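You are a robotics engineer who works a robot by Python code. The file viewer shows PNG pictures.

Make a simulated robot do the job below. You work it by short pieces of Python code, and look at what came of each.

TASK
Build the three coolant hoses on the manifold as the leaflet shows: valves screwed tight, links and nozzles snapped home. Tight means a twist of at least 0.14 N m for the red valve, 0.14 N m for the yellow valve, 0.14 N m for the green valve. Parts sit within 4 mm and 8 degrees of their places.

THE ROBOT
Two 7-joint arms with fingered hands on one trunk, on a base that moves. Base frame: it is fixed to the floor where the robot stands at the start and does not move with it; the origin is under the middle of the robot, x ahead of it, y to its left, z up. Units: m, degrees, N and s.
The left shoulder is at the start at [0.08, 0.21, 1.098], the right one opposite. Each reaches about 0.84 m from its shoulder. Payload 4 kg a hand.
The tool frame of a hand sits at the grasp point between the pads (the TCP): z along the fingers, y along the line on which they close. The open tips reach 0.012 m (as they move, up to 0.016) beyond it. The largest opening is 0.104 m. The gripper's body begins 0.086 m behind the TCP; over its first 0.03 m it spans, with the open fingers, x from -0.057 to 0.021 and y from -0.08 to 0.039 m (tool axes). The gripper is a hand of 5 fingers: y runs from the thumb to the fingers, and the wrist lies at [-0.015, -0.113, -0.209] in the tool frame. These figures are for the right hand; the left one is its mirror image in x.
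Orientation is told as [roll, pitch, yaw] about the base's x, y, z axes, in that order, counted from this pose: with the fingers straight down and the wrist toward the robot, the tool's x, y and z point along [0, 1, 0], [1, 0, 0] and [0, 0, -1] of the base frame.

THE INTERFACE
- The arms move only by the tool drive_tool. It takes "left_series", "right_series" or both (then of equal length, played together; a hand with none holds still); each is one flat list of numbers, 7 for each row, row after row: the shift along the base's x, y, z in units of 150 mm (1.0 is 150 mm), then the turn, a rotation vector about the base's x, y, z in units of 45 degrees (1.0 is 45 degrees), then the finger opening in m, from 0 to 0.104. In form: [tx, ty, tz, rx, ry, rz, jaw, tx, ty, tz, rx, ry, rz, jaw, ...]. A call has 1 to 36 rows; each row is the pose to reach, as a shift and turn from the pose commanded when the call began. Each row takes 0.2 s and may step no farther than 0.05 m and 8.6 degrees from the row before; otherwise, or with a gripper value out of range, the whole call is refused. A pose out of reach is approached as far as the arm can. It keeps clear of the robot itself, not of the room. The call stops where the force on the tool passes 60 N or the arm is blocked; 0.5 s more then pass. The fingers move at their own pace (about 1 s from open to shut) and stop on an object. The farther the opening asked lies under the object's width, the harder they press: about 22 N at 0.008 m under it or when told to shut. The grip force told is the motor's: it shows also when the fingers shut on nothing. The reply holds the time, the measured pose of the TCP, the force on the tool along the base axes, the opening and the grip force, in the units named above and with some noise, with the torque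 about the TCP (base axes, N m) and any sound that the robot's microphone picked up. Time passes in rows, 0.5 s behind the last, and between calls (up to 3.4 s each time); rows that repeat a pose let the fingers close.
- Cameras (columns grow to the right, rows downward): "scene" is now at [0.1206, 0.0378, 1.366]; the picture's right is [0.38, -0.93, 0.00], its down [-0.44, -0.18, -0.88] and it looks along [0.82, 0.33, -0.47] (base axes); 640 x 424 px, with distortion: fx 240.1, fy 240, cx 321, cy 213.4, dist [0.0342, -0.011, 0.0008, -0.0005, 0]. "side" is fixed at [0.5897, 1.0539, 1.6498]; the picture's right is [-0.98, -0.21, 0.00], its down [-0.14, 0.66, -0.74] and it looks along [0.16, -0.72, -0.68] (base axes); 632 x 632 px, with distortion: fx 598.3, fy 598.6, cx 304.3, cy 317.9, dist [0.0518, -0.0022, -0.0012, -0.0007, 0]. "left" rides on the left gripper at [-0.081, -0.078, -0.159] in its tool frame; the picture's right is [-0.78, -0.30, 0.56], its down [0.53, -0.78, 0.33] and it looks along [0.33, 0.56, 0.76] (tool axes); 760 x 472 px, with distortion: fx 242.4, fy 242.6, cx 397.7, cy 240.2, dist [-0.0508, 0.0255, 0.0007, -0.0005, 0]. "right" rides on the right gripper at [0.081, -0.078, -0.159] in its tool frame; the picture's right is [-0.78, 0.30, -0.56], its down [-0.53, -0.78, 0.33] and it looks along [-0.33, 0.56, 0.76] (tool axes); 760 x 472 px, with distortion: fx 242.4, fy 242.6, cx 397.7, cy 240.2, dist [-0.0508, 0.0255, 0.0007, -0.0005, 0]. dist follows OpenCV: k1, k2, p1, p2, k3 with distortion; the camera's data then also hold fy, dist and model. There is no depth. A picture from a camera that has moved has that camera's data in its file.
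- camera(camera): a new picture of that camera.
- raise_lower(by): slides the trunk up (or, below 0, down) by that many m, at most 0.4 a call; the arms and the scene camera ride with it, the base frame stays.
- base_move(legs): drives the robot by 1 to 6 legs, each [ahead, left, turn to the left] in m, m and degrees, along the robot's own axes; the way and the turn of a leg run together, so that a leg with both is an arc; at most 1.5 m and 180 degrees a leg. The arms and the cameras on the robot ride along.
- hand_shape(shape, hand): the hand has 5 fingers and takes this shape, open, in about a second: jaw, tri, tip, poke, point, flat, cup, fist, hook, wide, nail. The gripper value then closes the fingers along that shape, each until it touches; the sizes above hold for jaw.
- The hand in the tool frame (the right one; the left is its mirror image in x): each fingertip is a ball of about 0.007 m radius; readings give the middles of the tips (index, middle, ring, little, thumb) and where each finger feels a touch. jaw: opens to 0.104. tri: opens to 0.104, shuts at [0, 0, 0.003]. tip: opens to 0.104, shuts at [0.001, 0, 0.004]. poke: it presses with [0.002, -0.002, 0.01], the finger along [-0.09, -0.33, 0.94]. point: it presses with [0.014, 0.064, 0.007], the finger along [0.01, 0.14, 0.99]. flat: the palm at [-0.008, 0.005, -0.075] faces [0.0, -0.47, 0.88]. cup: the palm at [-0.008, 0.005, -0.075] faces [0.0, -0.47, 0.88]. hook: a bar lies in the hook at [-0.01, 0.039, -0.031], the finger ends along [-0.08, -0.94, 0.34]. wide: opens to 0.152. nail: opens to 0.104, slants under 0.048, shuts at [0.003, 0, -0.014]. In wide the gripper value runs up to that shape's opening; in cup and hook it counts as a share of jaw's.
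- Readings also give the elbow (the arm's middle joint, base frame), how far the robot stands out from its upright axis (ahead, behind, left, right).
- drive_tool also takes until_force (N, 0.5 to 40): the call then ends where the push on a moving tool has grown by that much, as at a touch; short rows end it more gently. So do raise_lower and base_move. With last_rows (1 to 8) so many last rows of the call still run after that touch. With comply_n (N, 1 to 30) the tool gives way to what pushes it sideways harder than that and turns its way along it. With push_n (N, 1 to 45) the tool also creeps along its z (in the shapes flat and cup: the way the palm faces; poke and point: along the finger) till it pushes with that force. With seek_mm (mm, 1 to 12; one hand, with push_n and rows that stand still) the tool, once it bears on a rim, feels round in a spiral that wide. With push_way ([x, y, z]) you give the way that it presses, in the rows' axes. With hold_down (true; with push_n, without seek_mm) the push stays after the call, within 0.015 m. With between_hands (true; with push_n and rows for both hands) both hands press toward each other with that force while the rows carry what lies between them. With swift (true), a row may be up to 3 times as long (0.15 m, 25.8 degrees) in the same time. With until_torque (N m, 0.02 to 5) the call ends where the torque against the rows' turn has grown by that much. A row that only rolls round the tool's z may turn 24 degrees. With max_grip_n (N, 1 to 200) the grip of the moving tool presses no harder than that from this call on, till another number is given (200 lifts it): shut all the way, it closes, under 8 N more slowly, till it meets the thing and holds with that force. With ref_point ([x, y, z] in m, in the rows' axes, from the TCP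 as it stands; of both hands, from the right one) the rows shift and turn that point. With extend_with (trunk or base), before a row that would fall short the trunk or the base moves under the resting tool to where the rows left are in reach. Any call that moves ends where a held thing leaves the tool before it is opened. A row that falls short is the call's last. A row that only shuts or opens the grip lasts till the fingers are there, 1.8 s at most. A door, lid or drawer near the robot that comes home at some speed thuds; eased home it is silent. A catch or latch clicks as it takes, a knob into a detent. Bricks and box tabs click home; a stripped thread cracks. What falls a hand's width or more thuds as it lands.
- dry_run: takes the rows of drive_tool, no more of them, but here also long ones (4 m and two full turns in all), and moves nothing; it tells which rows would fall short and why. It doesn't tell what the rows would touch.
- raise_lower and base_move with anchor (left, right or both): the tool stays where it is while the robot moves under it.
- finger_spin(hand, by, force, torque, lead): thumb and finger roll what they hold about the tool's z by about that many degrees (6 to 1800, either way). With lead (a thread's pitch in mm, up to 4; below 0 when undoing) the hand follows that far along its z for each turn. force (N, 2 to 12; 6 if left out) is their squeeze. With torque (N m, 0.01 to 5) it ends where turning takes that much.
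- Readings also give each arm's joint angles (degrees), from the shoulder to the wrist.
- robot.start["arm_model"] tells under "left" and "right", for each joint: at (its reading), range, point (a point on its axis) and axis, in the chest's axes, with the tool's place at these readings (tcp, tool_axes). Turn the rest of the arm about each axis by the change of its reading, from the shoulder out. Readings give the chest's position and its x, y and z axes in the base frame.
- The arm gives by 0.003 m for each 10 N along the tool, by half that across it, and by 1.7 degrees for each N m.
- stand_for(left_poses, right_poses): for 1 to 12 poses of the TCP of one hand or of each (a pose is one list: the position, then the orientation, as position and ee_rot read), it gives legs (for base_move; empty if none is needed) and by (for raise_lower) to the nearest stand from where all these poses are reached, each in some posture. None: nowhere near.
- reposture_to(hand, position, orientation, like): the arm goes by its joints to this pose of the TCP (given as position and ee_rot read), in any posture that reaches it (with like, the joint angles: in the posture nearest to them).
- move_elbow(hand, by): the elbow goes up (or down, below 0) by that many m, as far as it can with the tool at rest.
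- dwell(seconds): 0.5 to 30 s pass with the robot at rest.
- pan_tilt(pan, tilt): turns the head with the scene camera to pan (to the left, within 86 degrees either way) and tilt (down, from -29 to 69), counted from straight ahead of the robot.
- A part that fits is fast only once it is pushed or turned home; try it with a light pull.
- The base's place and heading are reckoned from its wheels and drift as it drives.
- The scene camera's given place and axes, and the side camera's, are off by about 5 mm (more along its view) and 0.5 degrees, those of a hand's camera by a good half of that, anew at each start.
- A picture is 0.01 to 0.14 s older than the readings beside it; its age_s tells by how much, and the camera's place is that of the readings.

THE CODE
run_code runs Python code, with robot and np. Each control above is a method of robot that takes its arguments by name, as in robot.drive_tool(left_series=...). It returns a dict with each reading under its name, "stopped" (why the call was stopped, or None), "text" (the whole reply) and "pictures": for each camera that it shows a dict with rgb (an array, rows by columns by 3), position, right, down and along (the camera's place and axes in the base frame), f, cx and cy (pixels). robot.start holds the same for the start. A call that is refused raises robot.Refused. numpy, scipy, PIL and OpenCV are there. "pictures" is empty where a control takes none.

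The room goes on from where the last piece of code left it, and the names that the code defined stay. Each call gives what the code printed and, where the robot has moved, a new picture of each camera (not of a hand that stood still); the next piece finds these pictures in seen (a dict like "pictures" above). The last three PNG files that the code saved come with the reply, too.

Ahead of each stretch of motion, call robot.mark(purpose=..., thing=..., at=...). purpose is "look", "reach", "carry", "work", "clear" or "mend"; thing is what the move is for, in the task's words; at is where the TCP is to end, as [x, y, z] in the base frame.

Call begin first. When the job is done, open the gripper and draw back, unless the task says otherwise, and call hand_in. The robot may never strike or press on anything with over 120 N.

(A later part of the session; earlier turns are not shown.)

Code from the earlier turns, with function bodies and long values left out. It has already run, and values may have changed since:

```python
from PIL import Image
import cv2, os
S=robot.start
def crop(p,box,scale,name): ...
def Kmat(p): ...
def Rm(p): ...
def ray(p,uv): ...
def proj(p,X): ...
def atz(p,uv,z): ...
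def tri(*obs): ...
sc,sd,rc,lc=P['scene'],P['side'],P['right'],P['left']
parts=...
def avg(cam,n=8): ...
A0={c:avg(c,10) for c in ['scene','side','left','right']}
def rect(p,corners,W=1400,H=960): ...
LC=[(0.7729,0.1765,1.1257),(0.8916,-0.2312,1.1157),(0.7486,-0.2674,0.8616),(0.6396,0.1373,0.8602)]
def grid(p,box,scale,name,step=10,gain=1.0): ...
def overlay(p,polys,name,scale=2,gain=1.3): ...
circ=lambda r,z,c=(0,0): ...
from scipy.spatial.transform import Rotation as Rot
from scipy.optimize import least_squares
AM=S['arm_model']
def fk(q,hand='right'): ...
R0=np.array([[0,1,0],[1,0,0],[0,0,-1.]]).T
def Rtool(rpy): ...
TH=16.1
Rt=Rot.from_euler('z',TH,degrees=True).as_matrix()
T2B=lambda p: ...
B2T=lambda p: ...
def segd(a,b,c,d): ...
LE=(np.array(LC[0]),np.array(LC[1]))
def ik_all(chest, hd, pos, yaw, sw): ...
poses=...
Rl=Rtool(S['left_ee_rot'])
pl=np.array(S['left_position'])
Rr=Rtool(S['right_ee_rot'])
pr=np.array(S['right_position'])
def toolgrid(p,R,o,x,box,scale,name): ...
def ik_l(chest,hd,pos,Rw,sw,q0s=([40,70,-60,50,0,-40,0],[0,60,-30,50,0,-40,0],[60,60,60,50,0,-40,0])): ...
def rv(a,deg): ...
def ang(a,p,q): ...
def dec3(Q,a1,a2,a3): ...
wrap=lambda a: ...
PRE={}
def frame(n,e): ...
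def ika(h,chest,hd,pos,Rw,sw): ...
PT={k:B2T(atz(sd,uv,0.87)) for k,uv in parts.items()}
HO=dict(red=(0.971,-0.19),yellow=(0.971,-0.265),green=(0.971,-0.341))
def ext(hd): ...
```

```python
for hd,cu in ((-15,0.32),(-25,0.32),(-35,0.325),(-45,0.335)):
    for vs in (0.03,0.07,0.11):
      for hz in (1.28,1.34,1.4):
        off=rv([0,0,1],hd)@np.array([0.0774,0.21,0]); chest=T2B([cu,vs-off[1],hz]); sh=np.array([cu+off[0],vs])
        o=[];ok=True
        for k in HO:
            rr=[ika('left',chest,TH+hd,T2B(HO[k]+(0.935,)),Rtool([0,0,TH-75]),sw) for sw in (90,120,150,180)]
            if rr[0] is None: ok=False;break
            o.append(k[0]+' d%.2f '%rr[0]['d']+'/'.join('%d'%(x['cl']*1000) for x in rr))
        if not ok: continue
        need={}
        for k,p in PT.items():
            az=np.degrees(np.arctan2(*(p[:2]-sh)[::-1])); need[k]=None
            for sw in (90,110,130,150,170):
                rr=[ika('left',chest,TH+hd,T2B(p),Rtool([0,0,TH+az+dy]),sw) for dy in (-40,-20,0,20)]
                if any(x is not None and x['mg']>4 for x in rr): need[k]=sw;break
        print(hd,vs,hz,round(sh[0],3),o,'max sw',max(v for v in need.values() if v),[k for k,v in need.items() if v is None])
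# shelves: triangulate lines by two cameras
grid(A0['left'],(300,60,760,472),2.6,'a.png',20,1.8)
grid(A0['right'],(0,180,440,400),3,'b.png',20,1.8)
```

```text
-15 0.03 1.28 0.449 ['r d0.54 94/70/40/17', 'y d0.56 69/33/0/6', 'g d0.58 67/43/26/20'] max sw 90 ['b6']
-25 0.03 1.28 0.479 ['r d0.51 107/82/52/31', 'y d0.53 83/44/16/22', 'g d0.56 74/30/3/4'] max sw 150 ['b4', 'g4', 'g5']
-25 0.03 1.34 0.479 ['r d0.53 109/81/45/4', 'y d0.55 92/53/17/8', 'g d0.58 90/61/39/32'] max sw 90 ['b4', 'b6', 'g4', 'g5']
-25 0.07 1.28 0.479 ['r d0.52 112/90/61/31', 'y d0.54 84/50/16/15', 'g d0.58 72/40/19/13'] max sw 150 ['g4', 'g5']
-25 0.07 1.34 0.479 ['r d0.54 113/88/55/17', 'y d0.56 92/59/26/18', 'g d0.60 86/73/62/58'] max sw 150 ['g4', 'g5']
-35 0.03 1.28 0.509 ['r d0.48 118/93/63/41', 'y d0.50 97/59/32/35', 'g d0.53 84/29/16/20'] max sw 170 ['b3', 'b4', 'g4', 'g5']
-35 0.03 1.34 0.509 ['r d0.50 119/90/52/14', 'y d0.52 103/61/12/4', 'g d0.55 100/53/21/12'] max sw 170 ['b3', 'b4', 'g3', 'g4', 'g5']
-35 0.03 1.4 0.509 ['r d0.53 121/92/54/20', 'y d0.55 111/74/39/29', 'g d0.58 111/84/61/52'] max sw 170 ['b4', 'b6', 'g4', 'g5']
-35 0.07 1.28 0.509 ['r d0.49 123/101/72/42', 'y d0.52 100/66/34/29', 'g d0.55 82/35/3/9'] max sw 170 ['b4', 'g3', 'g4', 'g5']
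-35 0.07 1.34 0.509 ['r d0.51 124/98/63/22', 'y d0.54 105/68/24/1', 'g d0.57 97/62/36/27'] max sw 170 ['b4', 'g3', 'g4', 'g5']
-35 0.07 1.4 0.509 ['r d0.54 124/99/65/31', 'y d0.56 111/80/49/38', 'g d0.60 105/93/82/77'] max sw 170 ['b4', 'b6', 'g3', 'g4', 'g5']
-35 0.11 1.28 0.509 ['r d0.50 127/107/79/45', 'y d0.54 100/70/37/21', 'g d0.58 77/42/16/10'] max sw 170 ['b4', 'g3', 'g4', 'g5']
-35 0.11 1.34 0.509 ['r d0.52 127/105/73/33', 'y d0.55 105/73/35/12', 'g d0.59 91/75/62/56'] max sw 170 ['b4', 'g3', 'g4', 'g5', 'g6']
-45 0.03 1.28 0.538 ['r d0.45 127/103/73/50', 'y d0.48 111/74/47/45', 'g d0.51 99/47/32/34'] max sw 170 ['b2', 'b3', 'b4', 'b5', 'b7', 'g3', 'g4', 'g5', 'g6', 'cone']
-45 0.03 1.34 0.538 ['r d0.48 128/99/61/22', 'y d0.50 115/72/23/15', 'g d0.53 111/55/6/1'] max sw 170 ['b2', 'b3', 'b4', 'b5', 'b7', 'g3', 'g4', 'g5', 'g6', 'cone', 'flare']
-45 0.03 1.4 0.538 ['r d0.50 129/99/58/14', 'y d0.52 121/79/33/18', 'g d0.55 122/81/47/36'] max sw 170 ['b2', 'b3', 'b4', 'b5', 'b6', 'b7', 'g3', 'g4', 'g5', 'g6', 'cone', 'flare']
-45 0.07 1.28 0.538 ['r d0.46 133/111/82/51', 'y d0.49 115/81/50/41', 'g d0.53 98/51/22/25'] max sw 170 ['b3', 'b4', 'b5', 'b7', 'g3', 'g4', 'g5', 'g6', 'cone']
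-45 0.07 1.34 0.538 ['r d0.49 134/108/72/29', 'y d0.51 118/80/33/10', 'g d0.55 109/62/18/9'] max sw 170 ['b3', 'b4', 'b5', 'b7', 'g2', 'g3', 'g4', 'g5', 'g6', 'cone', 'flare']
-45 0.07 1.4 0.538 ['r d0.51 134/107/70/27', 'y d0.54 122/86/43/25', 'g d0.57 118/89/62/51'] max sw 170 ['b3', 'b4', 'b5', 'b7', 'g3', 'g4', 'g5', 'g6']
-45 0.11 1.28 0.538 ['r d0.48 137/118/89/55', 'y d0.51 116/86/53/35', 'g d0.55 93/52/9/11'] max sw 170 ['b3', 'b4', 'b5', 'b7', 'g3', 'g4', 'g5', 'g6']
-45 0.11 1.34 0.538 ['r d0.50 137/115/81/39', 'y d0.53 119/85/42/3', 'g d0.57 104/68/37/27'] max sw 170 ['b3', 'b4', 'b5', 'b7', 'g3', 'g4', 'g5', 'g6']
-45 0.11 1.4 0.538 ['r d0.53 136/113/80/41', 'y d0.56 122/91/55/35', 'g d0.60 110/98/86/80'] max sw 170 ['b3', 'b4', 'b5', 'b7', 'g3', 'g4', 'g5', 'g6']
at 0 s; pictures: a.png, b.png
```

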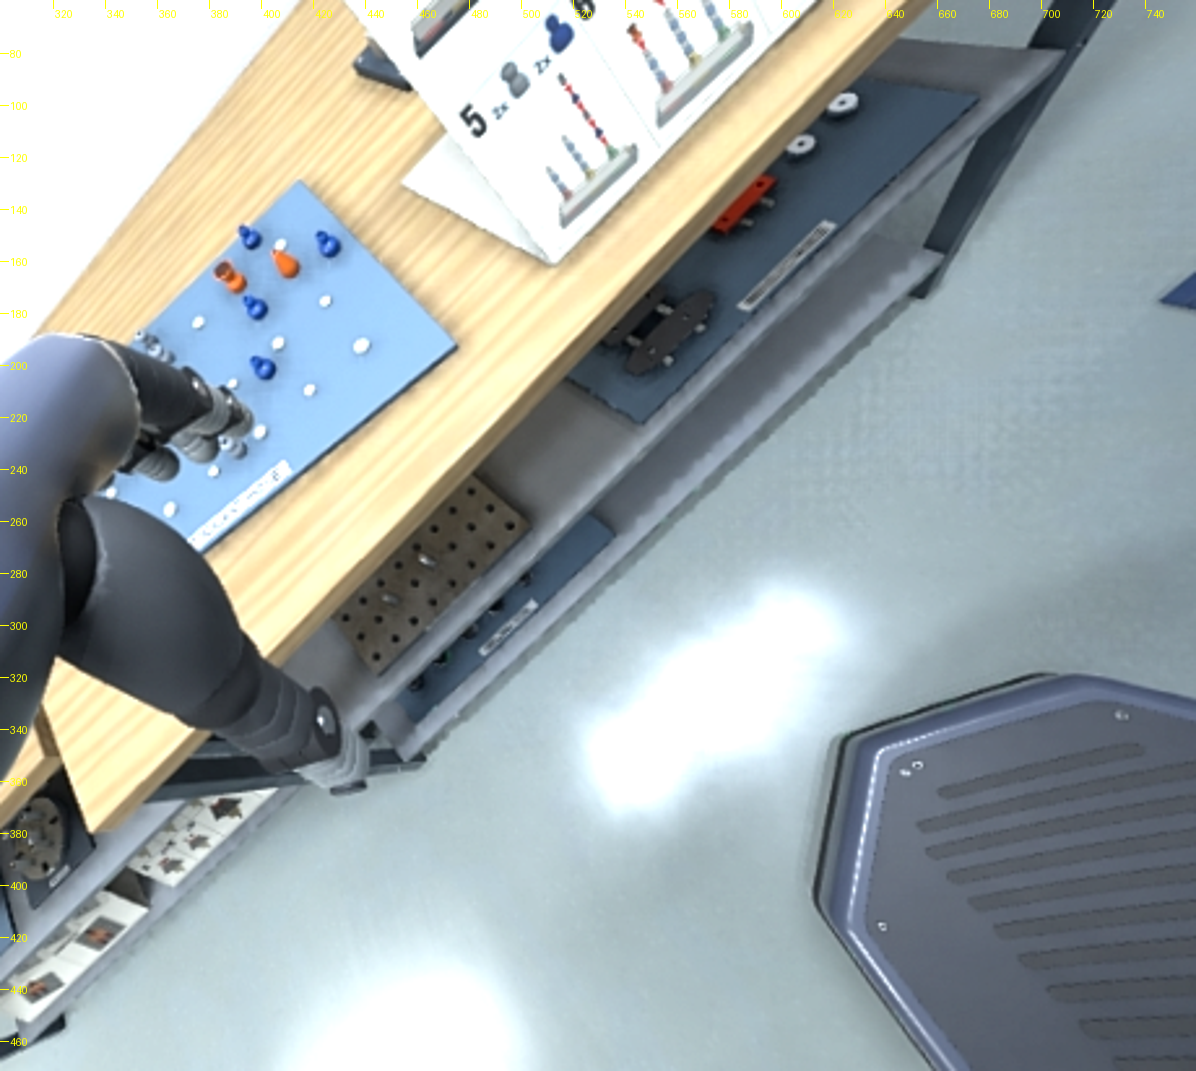

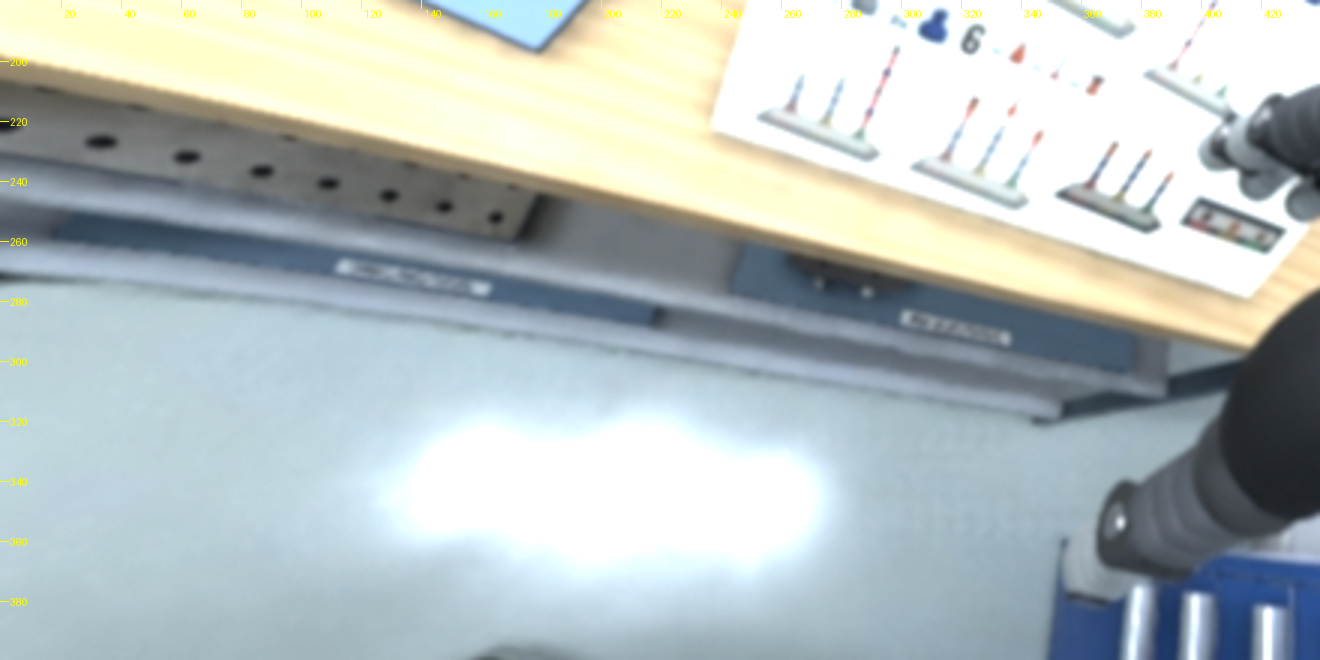

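```python
for nm,obs in dict(lowR=((A0['left'],(662,158)),(A0['right'],(353,316))),upR=((A0['left'],(709,78)),(A0['right'],(388,309))),lowL=((A0['left'],(457,350)),(A0['scene'],(210,405)))).items():
    X,e=tri(*obs); print(nm,B2T(X),e)
print('foot',B2T(atz(A0['left'],(656,174),0)),B2T(atz(A0['left'],(463,352),0)))
print('base corners',[atz(A0['left'],uv,0.14) for uv in [(623,343),(612,406),(699,318)]])
for hd,cu in ((-15,0.33),(-20,0.33),(-25,0.33)):
    for vs in (0.03,0.06):
      for hz in (1.3,1.35):
        off=rv([0,0,1],hd)@np.array([0.0774,0.21,0]); chest=T2B([cu,vs-off[1],hz]); sh=np.array([cu+off[0],vs])
        o=[];ok=True
        for k in HO:
            rr=[ika('left',chest,TH+hd,T2B(HO[k]+(0.935,)),Rtool([0,0,TH-70]),sw) for sw in (70,90,120,150)]
            if rr[0] is None: ok=False;break
            o.append(k[0]+' d%.2f '%rr[0]['d']+'/'.join('%d'%(x['cl']*1000) for x in rr))
        if not ok: continue
        need={}
        for k,p in PT.items():
            az=np.degrees(np.arctan2(*(p[:2]-sh)[::-1]))
            rr=[(x['mg'],dy) for dy in (-60,-40,-20,0,20,40) for x in [ika('left',chest,TH+hd,T2B(p),Rtool([0,0,TH+az+dy]),90)] if x]
            need[k]=max(rr) if rr else None
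        print(hd,vs,hz,round(sh[0],3),o,{k:(None if v is None else (int(v[0]),v[1])) for k,v in need.items() if v is None or v[0]<6})
```

```text
lowR [ 0.6165 -0.5835  0.1934] [0.0016, 0.0016]
upR [ 0.6113 -0.5759  0.537 ] [0.0012, 0.0012]
lowL [0.6255 0.5337 0.1203] [0.0096, 0.0096]
foot [ 0.6256 -0.6381  0.    ] [0.6299 0.5441 0.    ]
base corners [array([0.2645, 0.1007, 0.14  ]), array([0.1175, 0.2465, 0.14  ]), array([ 0.2649, -0.1084,  0.14  ])]
-15 0.03 1.3 0.459 ['r d0.52 109/96/71/39', 'y d0.54 98/76/37/1', 'g d0.57 91/74/43/21'] {'b6': None}
-15 0.03 1.35 0.459 ['r d0.54 112/98/72/38', 'y d0.56 104/85/52/27', 'g d0.59 95/85/67/53'] {'b6': None}
-15 0.06 1.3 0.459 ['r d0.53 111/100/76/46', 'y d0.55 96/76/41/7', 'g d0.59 84/72/51/36'] {'b6': (3, 0)}
-20 0.03 1.3 0.475 ['r d0.51 115/102/76/44', 'y d0.53 104/82/41/7', 'g d0.56 100/78/38/11'] {'b6': None, 'g5': (5, 40)}
-20 0.03 1.35 0.475 ['r d0.53 117/104/76/41', 'y d0.55 111/90/52/20', 'g d0.58 104/89/62/41'] {'b6': None}
-20 0.06 1.3 0.475 ['r d0.52 117/106/82/51', 'y d0.54 103/83/46/6', 'g d0.58 94/76/45/22'] {}
-20 0.06 1.35 0.475 ['r d0.53 119/107/82/49', 'y d0.56 109/90/56/26', 'g d0.59 96/87/70/56'] {'b6': None}
-25 0.03 1.3 0.489 ['r d0.50 120/107/81/49', 'y d0.52 110/87/47/13', 'g d0.55 107/82/33/3'] {'g4': (4, 40), 'g5': (-2, 40)}
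-25 0.03 1.35 0.489 ['r d0.51 122/108/80/44', 'y d0.53 116/94/54/14', 'g d0.57 112/94/59/33'] {'b6': None, 'g5': (0, 40)}
-25 0.06 1.3 0.489 ['r d0.50 122/111/87/56', 'y d0.53 110/89/52/14', 'g d0.56 102/80/40/13'] {'g5': (0, 40)}
-25 0.06 1.35 0.489 ['r d0.52 124/112/86/52', 'y d0.55 115/95/59/20', 'g d0.58 106/92/65/44'] {'g5': (1, 40)}
at 0 s; pictures: none, as the robot has not moved
```

```python
LOG=[]
def show(r,keys=('left_position','left_ee_rot','left_force','left_moment','left_grip_width','left_grasp_force','left_elbow','left_joint angles','chest position')):
    global R_
    R_=r; LOG.append({k:v for k,v in r.items() if k!='pictures'})
    print('t',r.get('time'),'stopped:',r['stopped'],'|',' '.join('%s=%s'%(k.replace('left_',''),r.get(k)) for k in keys))
    known=('time','left_','right_','trunk travel','robot x','stands out','chest','head pan')
    ex=[l for l in r['text'].split('\n') if not l.startswith(known) or 'touch' in l]
    if ex: print('   ',ex)
robot.mark(purpose='reach',thing='red valve',at=[0.834,0.533,0.90])
r=robot.raise_lower(by=0.225); show(r)
r=robot.base_move(legs=[[0.317,0.012,-11.0]]); show(r); print(r['text'])
```

```text
t 3.4 stopped: None | position=[0.397, 0.3267, 1.373] ee_rot=[-0.1, 0.3, 0.0] force=[0.0, -0.7, 0.3] moment=[-0.02, 0.04, 0.03] grip_width=0.1038 grasp_force=0.1 elbow=[0.1814, 0.4911, 1.3463] joint angles=[68.5, 98.0, -30.9, 100.1, 88.0, -115.5, 30.3] chest position=[0.0026, 0.0016, 1.3223]
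t 6.4 stopped: None | position=[0.7653, 0.2304, 1.3746] ee_rot=[-0.1, 0.2, -10.8] force=[0.3, -0.6, -0.1] moment=[0.0, 0.0, 0.03] grip_width=0.1038 grasp_force=0.1 elbow=[0.5802, 0.434, 1.3448] joint angles=[68.5, 98.0, -30.9, 99.9, 88.0, -115.5, 30.2] chest position=[0.316, -0.0147, 1.3225]
time: 6.4
left_position: [0.7653, 0.2304, 1.3746]
left_ee_rot: [-0.1, 0.2, -10.8]
left_force: [0.3, -0.6, -0.1]
left_moment: [0.0, 0.0, 0.03]
left_grip_width: 0.1038
left_grasp_force: 0.1
left_shape: jaw
left_fingertips: [[-0.0052, 0.0576, 0.0031], [0.0111, 0.0587, 0.0042], [0.028, 0.0603, -0.0003], [0.0433, 0.0575, -0.0194], [-0.0004, -0.0585, 0.0025]]
left_joint angles: [68.5, 98.0, -30.9, 99.9, 88.0, -115.5, 30.2]
left_elbow: [0.5802, 0.434, 1.3448]
right_position: [0.8226, -0.152, 1.4198]
right_ee_rot: [-0.2, 0.2, -10.7]
right_force: [-0.2, 0.2, 0.1]
right_moment: [0.0, -0.04, -0.01]
right_grip_width: 0.1038
right_grasp_force: 0.0
right_shape: jaw
right_fingertips: [[0.0066, 0.0569, 0.0028], [-0.011, 0.0593, 0.0038], [-0.0284, 0.0587, 0.0001], [-0.0425, 0.0573, -0.0188], [-0.0009, -0.0589, 0.0019]]
right_joint angles: [-45.1, 101.5, 27.7, 67.8, -59.9, -115.5, -10.1]
right_elbow: [0.5915, -0.0605, 1.3658]
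trunk travel left (down, up): [-0.697, 0.143]
robot x, y, heading: [0.3127, -0.0172, -10.6]
stands out: [0.602, 0.27, 0.565, 0.299]
chest position: [0.316, -0.0147, 1.3225]
chest axes: [[0.9825, -0.1863, -0.0036], [0.1863, 0.9825, -0.0017], [0.0038, 0.001, 1.0]]
head pan, tilt: [22.2, 28.1]
at 6 s; pictures: scene, right, left, side
```

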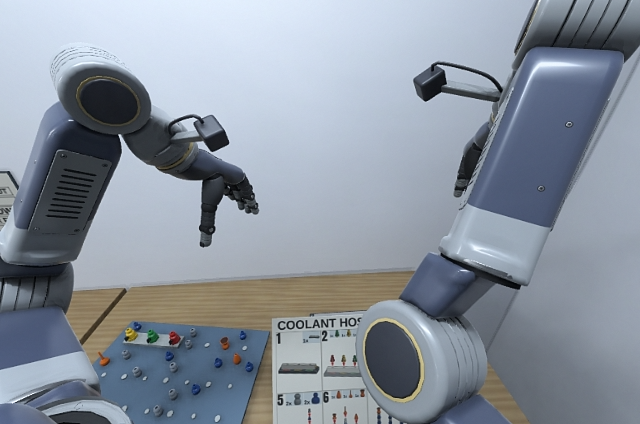

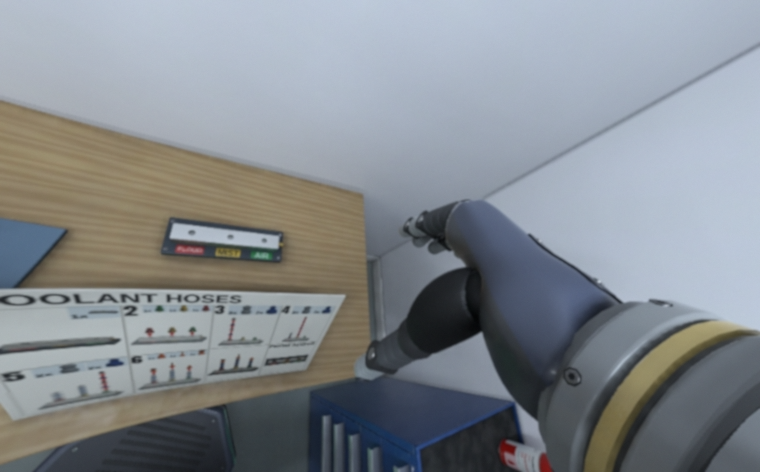

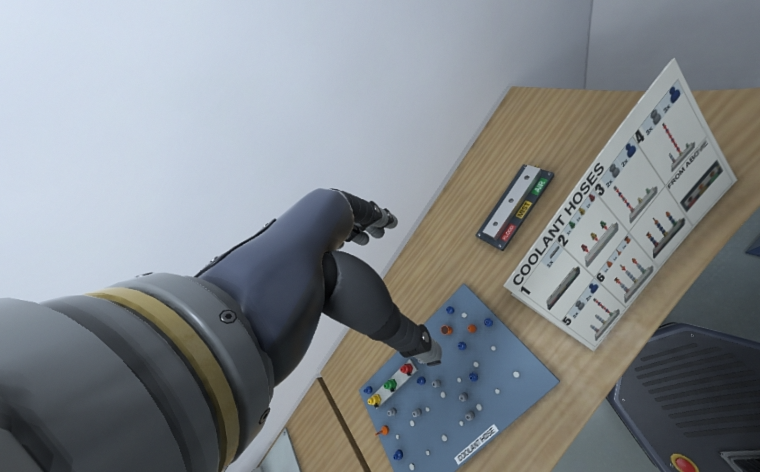

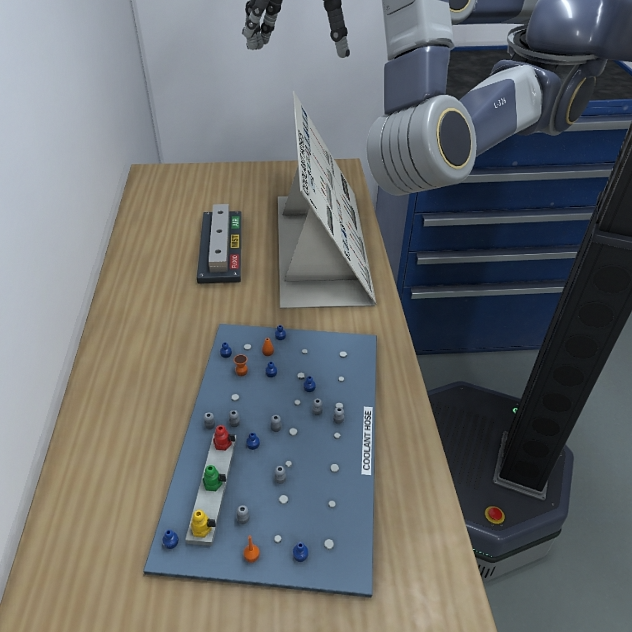

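```python
A1={c:avg(c,8) for c in ['scene','side','left','right']}
for c in A1: print(c,A1[c]['position'])
L=A1['left']
src=np.float32([(503,287),(674,59),(736,181),(594,349)])
und=lambda p,uv:cv2.undistortPoints(np.array(uv,float).reshape(-1,1,2),Kmat(p),np.array(p['dist'],float),P=Kmat(p)).reshape(-1,2)
U=cv2.undistort(L['rgb'],Kmat(L),np.array(L['dist']))
H=cv2.getPerspectiveTransform(und(L,src).astype('f4'),np.float32([(20,20),(1380,20),(1380,940),(20,940)]))
Image.fromarray(np.clip(cv2.warpPerspective(U,H,(1400,960),flags=cv2.INTER_CUBIC)*1.3,0,255).astype('u1')).save('a.png')
grid(L,(465,155,565,255),10,'b.png',10,1.4)
grid(L,(350,275,570,472),5,'c.png',10,1.4)
```

```text
scene [ 0.4406 -0.0011  1.5895]
side [0.5897 1.0539 1.6498]
left [0.6737 0.1657 1.5344]
right [ 0.7611 -0.0589  1.5801]
at 6 s; pictures: a.png, b.png, c.png
```

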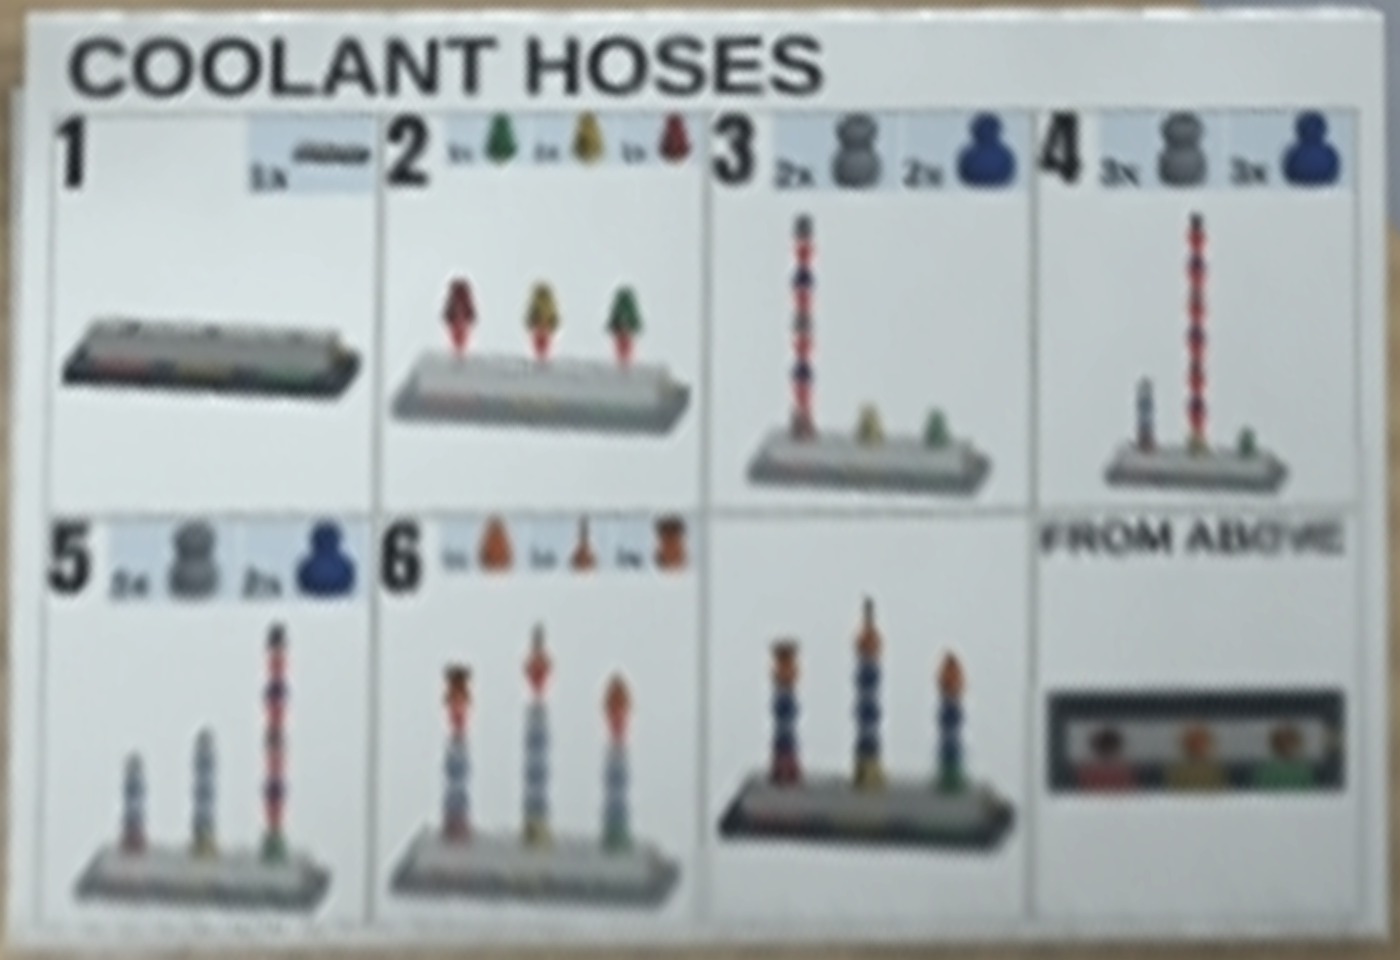

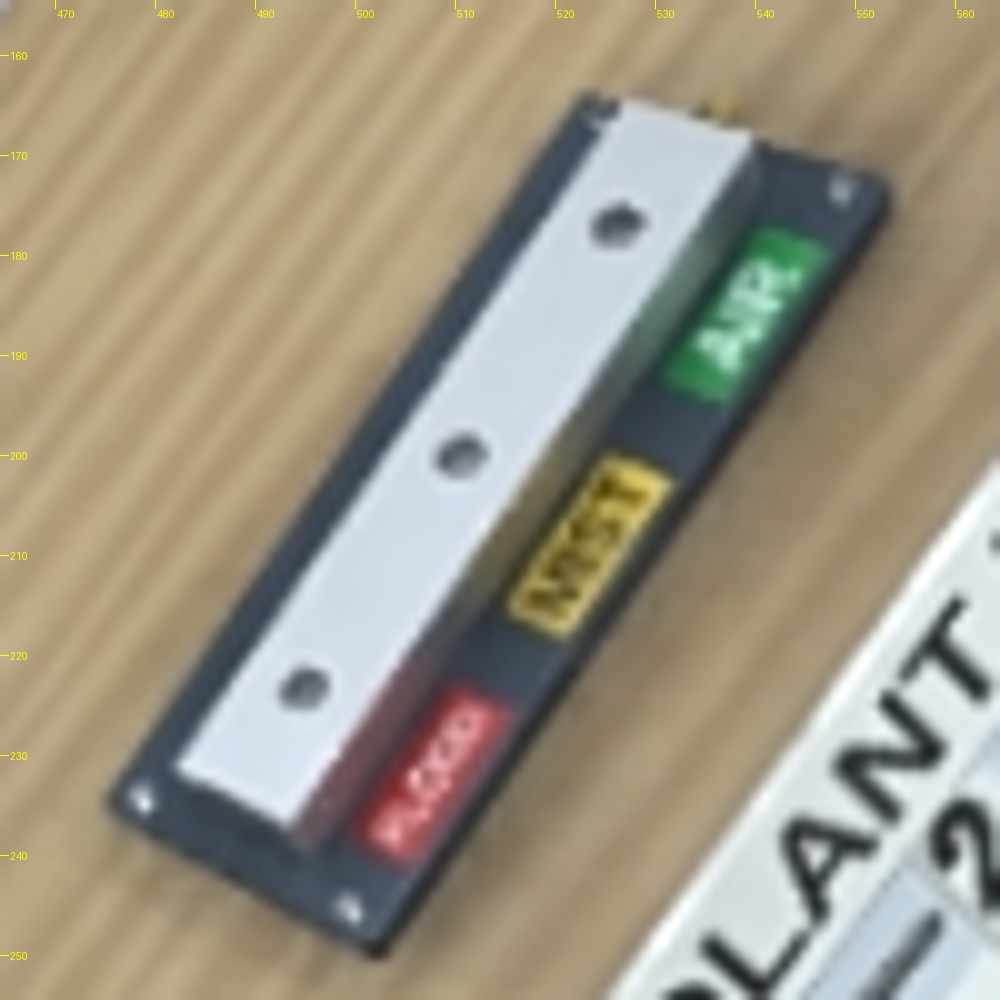

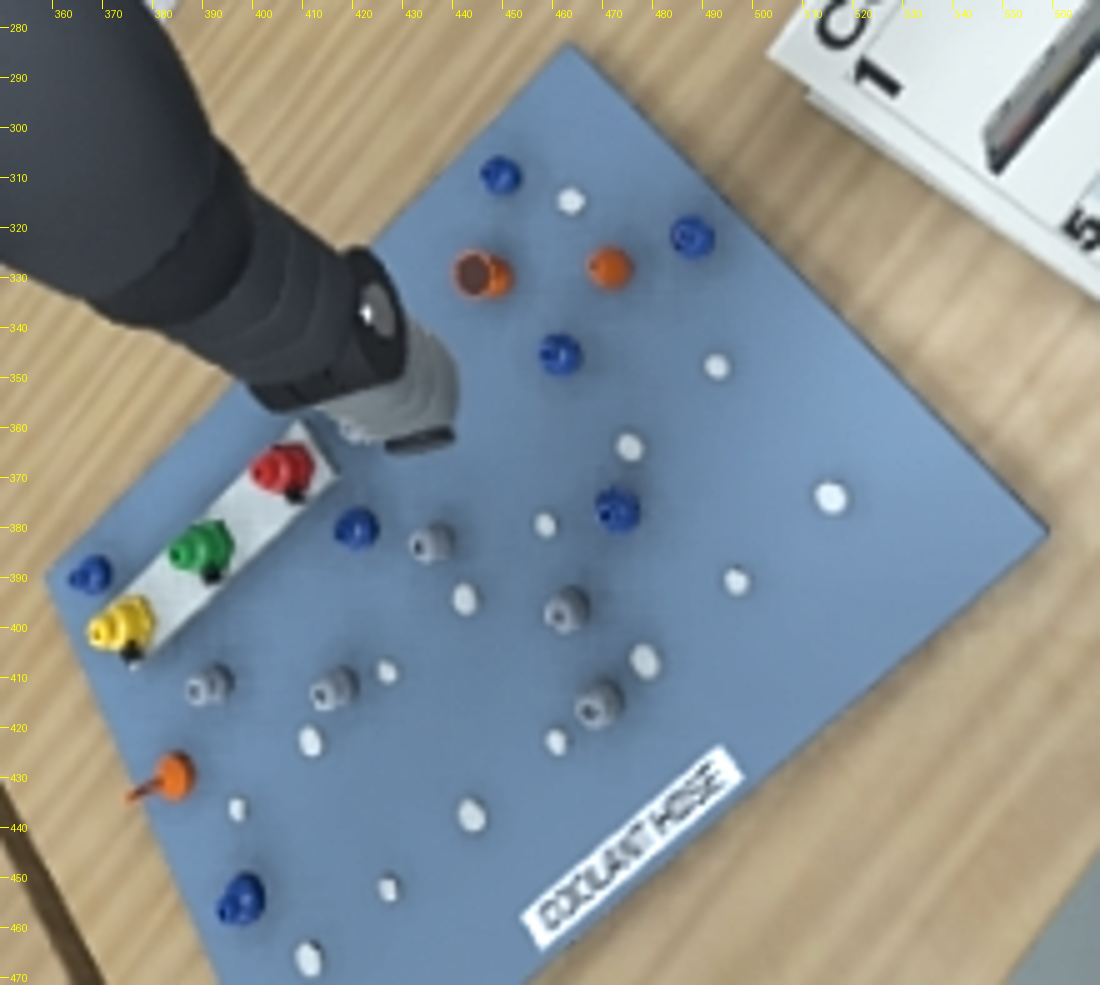

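```python
from scipy.interpolate import CubicSpline, PchipInterpolator
from scipy.spatial.transform import Slerp
# tool pose from the hand camera's given pose (free readings)
ps=[robot.camera(camera='left')['pictures']['left'] for i in range(12)]
print('cam pos sd',np.std([p['position'] for p in ps],0),np.mean([p['position'] for p in ps],0),'axis sd',np.std([p['along'] for p in ps],0))
def cur(): return np.array(R_['left_position'],float),Rtool(R_['left_ee_rot'])
def rows_for(wps,jaw,p0=None,Ra=None,vmax=0.045,wmax=7.5,amax=0.014,jaw0=None):
    # wps: list of (pos, rpy); a smooth curve through them with eased ends
    if p0 is None: p0,Ra=cur()
    Pp=np.array([p0]+[np.array(w[0],float) for w in wps]); Rs=[Ra]+[Rtool(w[1]) for w in wps]
    V=np.array([Rot.from_matrix(R@Ra.T).as_rotvec(degrees=True) for R in Rs])
    X=np.c_[Pp-p0,V*vmax/wmax]
    dl=np.maximum(np.linalg.norm(np.diff(X[:,:3],axis=0),axis=1),np.linalg.norm(np.diff(X[:,3:],axis=0),axis=1))+1e-6
    s=np.r_[0,np.cumsum(dl)]; f=PchipInterpolator(s,X) ; ss=np.linspace(0,s[-1],600); Y=f(ss)
    l=np.r_[0,np.cumsum(np.maximum(np.linalg.norm(np.diff(Y[:,:3],axis=0),axis=1),np.linalg.norm(np.diff(Y[:,3:],axis=0),axis=1)))]
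    n=1
    while True:
        k=np.arange(n); st=np.minimum(vmax,amax*np.minimum(k+.6,n-k-.4))
        if st.sum()>=l[-1] : break
        n+=1
    tt=np.cumsum(st)/st.sum()*l[-1]; Z=f(np.interp(tt,l,ss)); Z[-1]=X[-1]
    out=[]
    for i,z in enumerate(Z):
        out.append(list(z[:3]/0.15)+list(z[3:]*wmax/vmax/45)+[float(jaw)])
    return out
def flat(rows): return [float(x) for r in rows for x in r]
def swivel(r):
    ch=np.array(r['chest position']); Rc=np.array(r['chest axes']).T; sh=ch+Rc@np.array([0.0774,0.2082,0])
    w=np.array(r['left_position'])+Rtool(r['left_ee_rot'])@np.array([0.015,-0.113,-0.209]); el=np.array(r['left_elbow'])
    n=(w-sh)/np.linalg.norm(w-sh); up=np.array([0,0,1.])-n*n[2]; up/=np.linalg.norm(up); out=-np.cross(n,up)
    return 'swivel %.0f d %.3f forearm-leaflet %.3f'%(np.degrees(np.arctan2((el-sh)@out,(el-sh)@up)),np.linalg.norm(w-sh),segd(el,w,*LE))
def go(wps,jaw,**kw):
    rk={k:kw.pop(k) for k in ('vmax','wmax','amax') if k in kw}
    rows=rows_for(wps,jaw,**rk); r=robot.drive_tool(left_series=flat(rows),**kw); print(len(rows),'rows'); show(r); print('   ',swivel(r)); return r
for nm,a,b in [('red',(494.5,223),(217.8,251)),('yel',(510.1,199.6),(218.9,230.8)),('grn',(525.8,176.6),(220,212))]:
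    X,e=tri((L,a),(A1['side'],b)); print(nm,X,B2T(X),e)
X,e=tri((L,(401.3,368.8)),(A1['side'],(220.2,427.6))); print('red top',X,e)
print(swivel(R_))
rows=rows_for([((0.80,0.42,1.15),(0,0,8)),((X[0],X[1],1.0),(0,0,20))],0.045); print(len(rows)); print(robot.dry_run(left_series=flat(rows))['text'])
```

```text
cam pos sd [0. 0. 0.] [0.6737 0.1657 1.5344] axis sd [0. 0. 0.]
red [0.9843 0.0935 0.9043] [ 0.9717 -0.1831  0.9043] [0.001, 0.001]
yel [1.0064 0.0203 0.9032] [ 0.9725 -0.2596  0.9032] [0.0014, 0.0014]
grn [ 1.0273 -0.0523  0.9031] [ 0.9726 -0.3351  0.9031] [0.0012, 0.0012]
red top [0.8316 0.5375 0.9162] [0.0001, 0.0001]
swivel 130 d 0.359 forearm-leaflet 0.389
14
every row is in reach
left fingertips at the last pose, as now bent (base frame): [[0.885, 0.551, 0.998], [0.88, 0.567, 0.997], [0.876, 0.583, 1.001], [0.868, 0.596, 1.02], [0.773, 0.516, 0.998]]
at 6 s; pictures: scene, side
```

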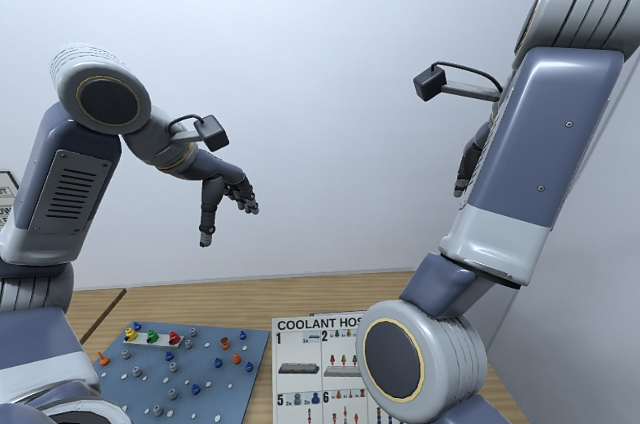

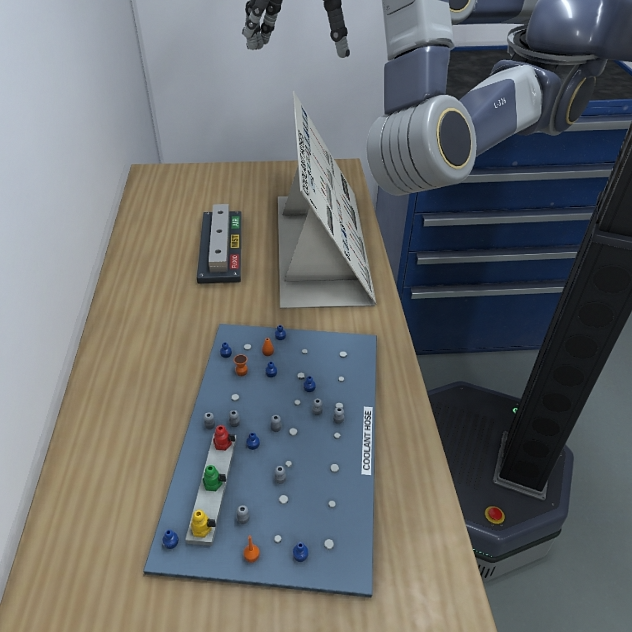

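```python
robot.mark(purpose='reach',thing='red valve',at=[0.832,0.5375,0.911])
r=robot.hand_shape(shape='tip',hand='left'); show(r); print(r['left_fingertips'])
r=go([((0.80,0.42,1.17),(0,0,8)),((0.8316,0.5375,0.985),(0,0,20))],0.04); print(r['left_fingertips']); print(r['pictures'].keys())
```

```text
t 7.3 stopped: None | position=[0.7634, 0.2312, 1.3738] ee_rot=[-0.1, 0.1, -10.7] force=[-0.1, 0.5, -0.4] moment=[-0.02, 0.01, -0.04] grip_width=0.1016 grasp_force=0.0 elbow=[0.5818, 0.4318, 1.3465] joint angles=[68.5, 98.1, -30.9, 99.9, 88.0, -115.5, 30.3] chest position=[0.3159, -0.0136, 1.3225]
[[0.0001, 0.0553, 0.0032], [0.0091, -0.0031, -0.0429], [0.0248, -0.0059, -0.0508], [0.0363, -0.009, -0.0547], [-0.0004, -0.0585, 0.0025]]
15 rows
t 11.4 stopped: None | position=[0.8307, 0.535, 0.9862] ee_rot=[0.1, 0.2, 20.1] force=[0.0, 1.0, 0.3] moment=[-0.01, 0.0, -0.02] grip_width=0.0394 grasp_force=0.1 elbow=[0.4486, 0.3955, 1.1183] joint angles=[91.7, 49.4, -57.1, 73.8, 44.2, -65.6, -5.7] chest position=[0.3158, -0.0145, 1.3217]
    ["left joints allow a turn about the tool's z of: [80.0, -140.0]"]
    swivel 138 d 0.460 forearm-leaflet 0.331
[[-0.0005, 0.0271, 0.004], [0.0085, -0.0028, -0.0472], [0.0252, -0.0065, -0.0551], [0.0361, -0.0082, -0.0617], [-0.0003, -0.0276, 0.003]]
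dict_keys([])
at 11 s; pictures: scene, left, side
```

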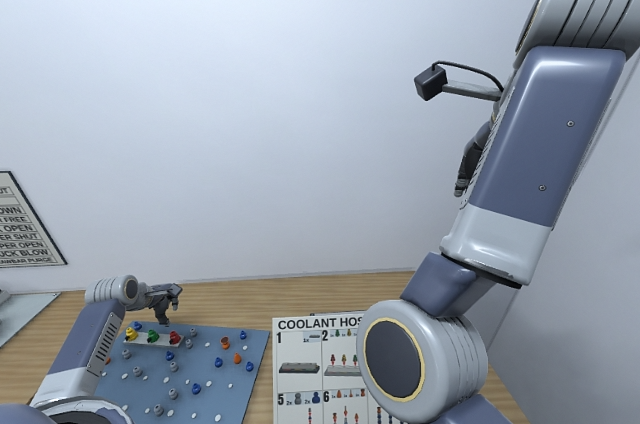

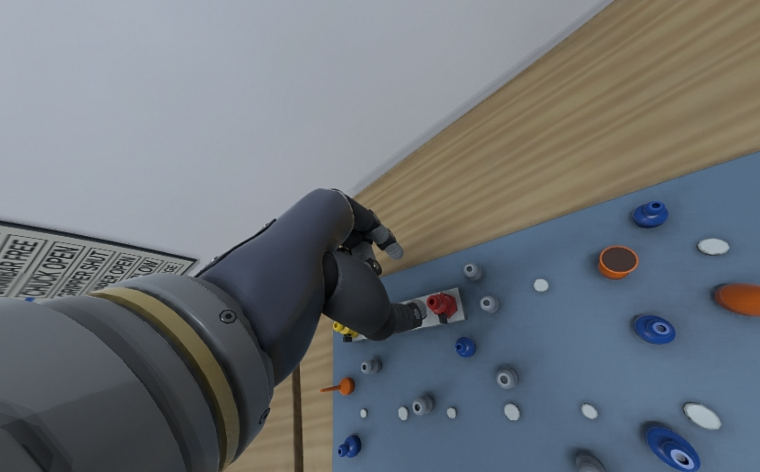

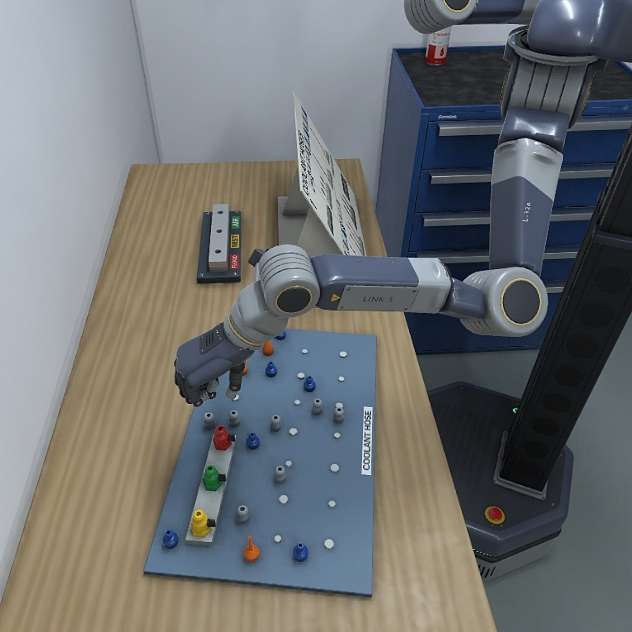

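```python
A2={c:avg(c,6) for c in ['scene','side','left']}
L2=A2['left']
for p,r in ((A0['left'],S),(A1['left'],LOG[1]),(L2,R_)):
    R=Rtool(r['left_ee_rot']); print(R.T@(p['position']-np.array(r['left_position'])), (R.T@Rm(p).T).T.round(4).tolist())
def fkB(r):
    p,R,pts,_=fk(r['left_joint angles'],'left'); Rc=np.array(r['chest axes']).T; return np.array(r['chest position'])+Rc@p
for r in [S]+LOG: print(r['left_position'],fkB(r))
grid(L2,(370,225,510,365),8,'a.png',10,1.6)
grid(A2['side'],(160,340,280,460),8,'b.png',10,1.3)
grid(L2,(590,180,760,472),4,'c.png',10,1.4)
```

```text
[-0.0807 -0.08   -0.1586] [[-0.7763, -0.2952, 0.557], [0.5348, -0.7762, 0.334], [0.3337, 0.5572, 0.7604]]
[-0.081  -0.0784 -0.1594] [[-0.7766, -0.296, 0.5562], [0.5345, -0.7769, 0.3329], [0.3336, 0.5558, 0.7615]]
[-0.0817 -0.0786 -0.1594] [[-0.7768, -0.296, 0.5558], [0.5345, -0.7765, 0.3337], [0.3328, 0.5563, 0.7614]]
[0.3979, 0.3255, 1.15] [0.3951 0.3233 1.1507]
[0.397, 0.3267, 1.373] [0.3938 0.3232 1.3756]
[0.7653, 0.2304, 1.3746] [0.7607 0.2289 1.3758]
[0.7634, 0.2312, 1.3738] [0.7605 0.2299 1.3767]
[0.8307, 0.535, 0.9862] [0.8277 0.5332 0.988 ]
at 11 s; pictures: a.png, b.png, c.png
```

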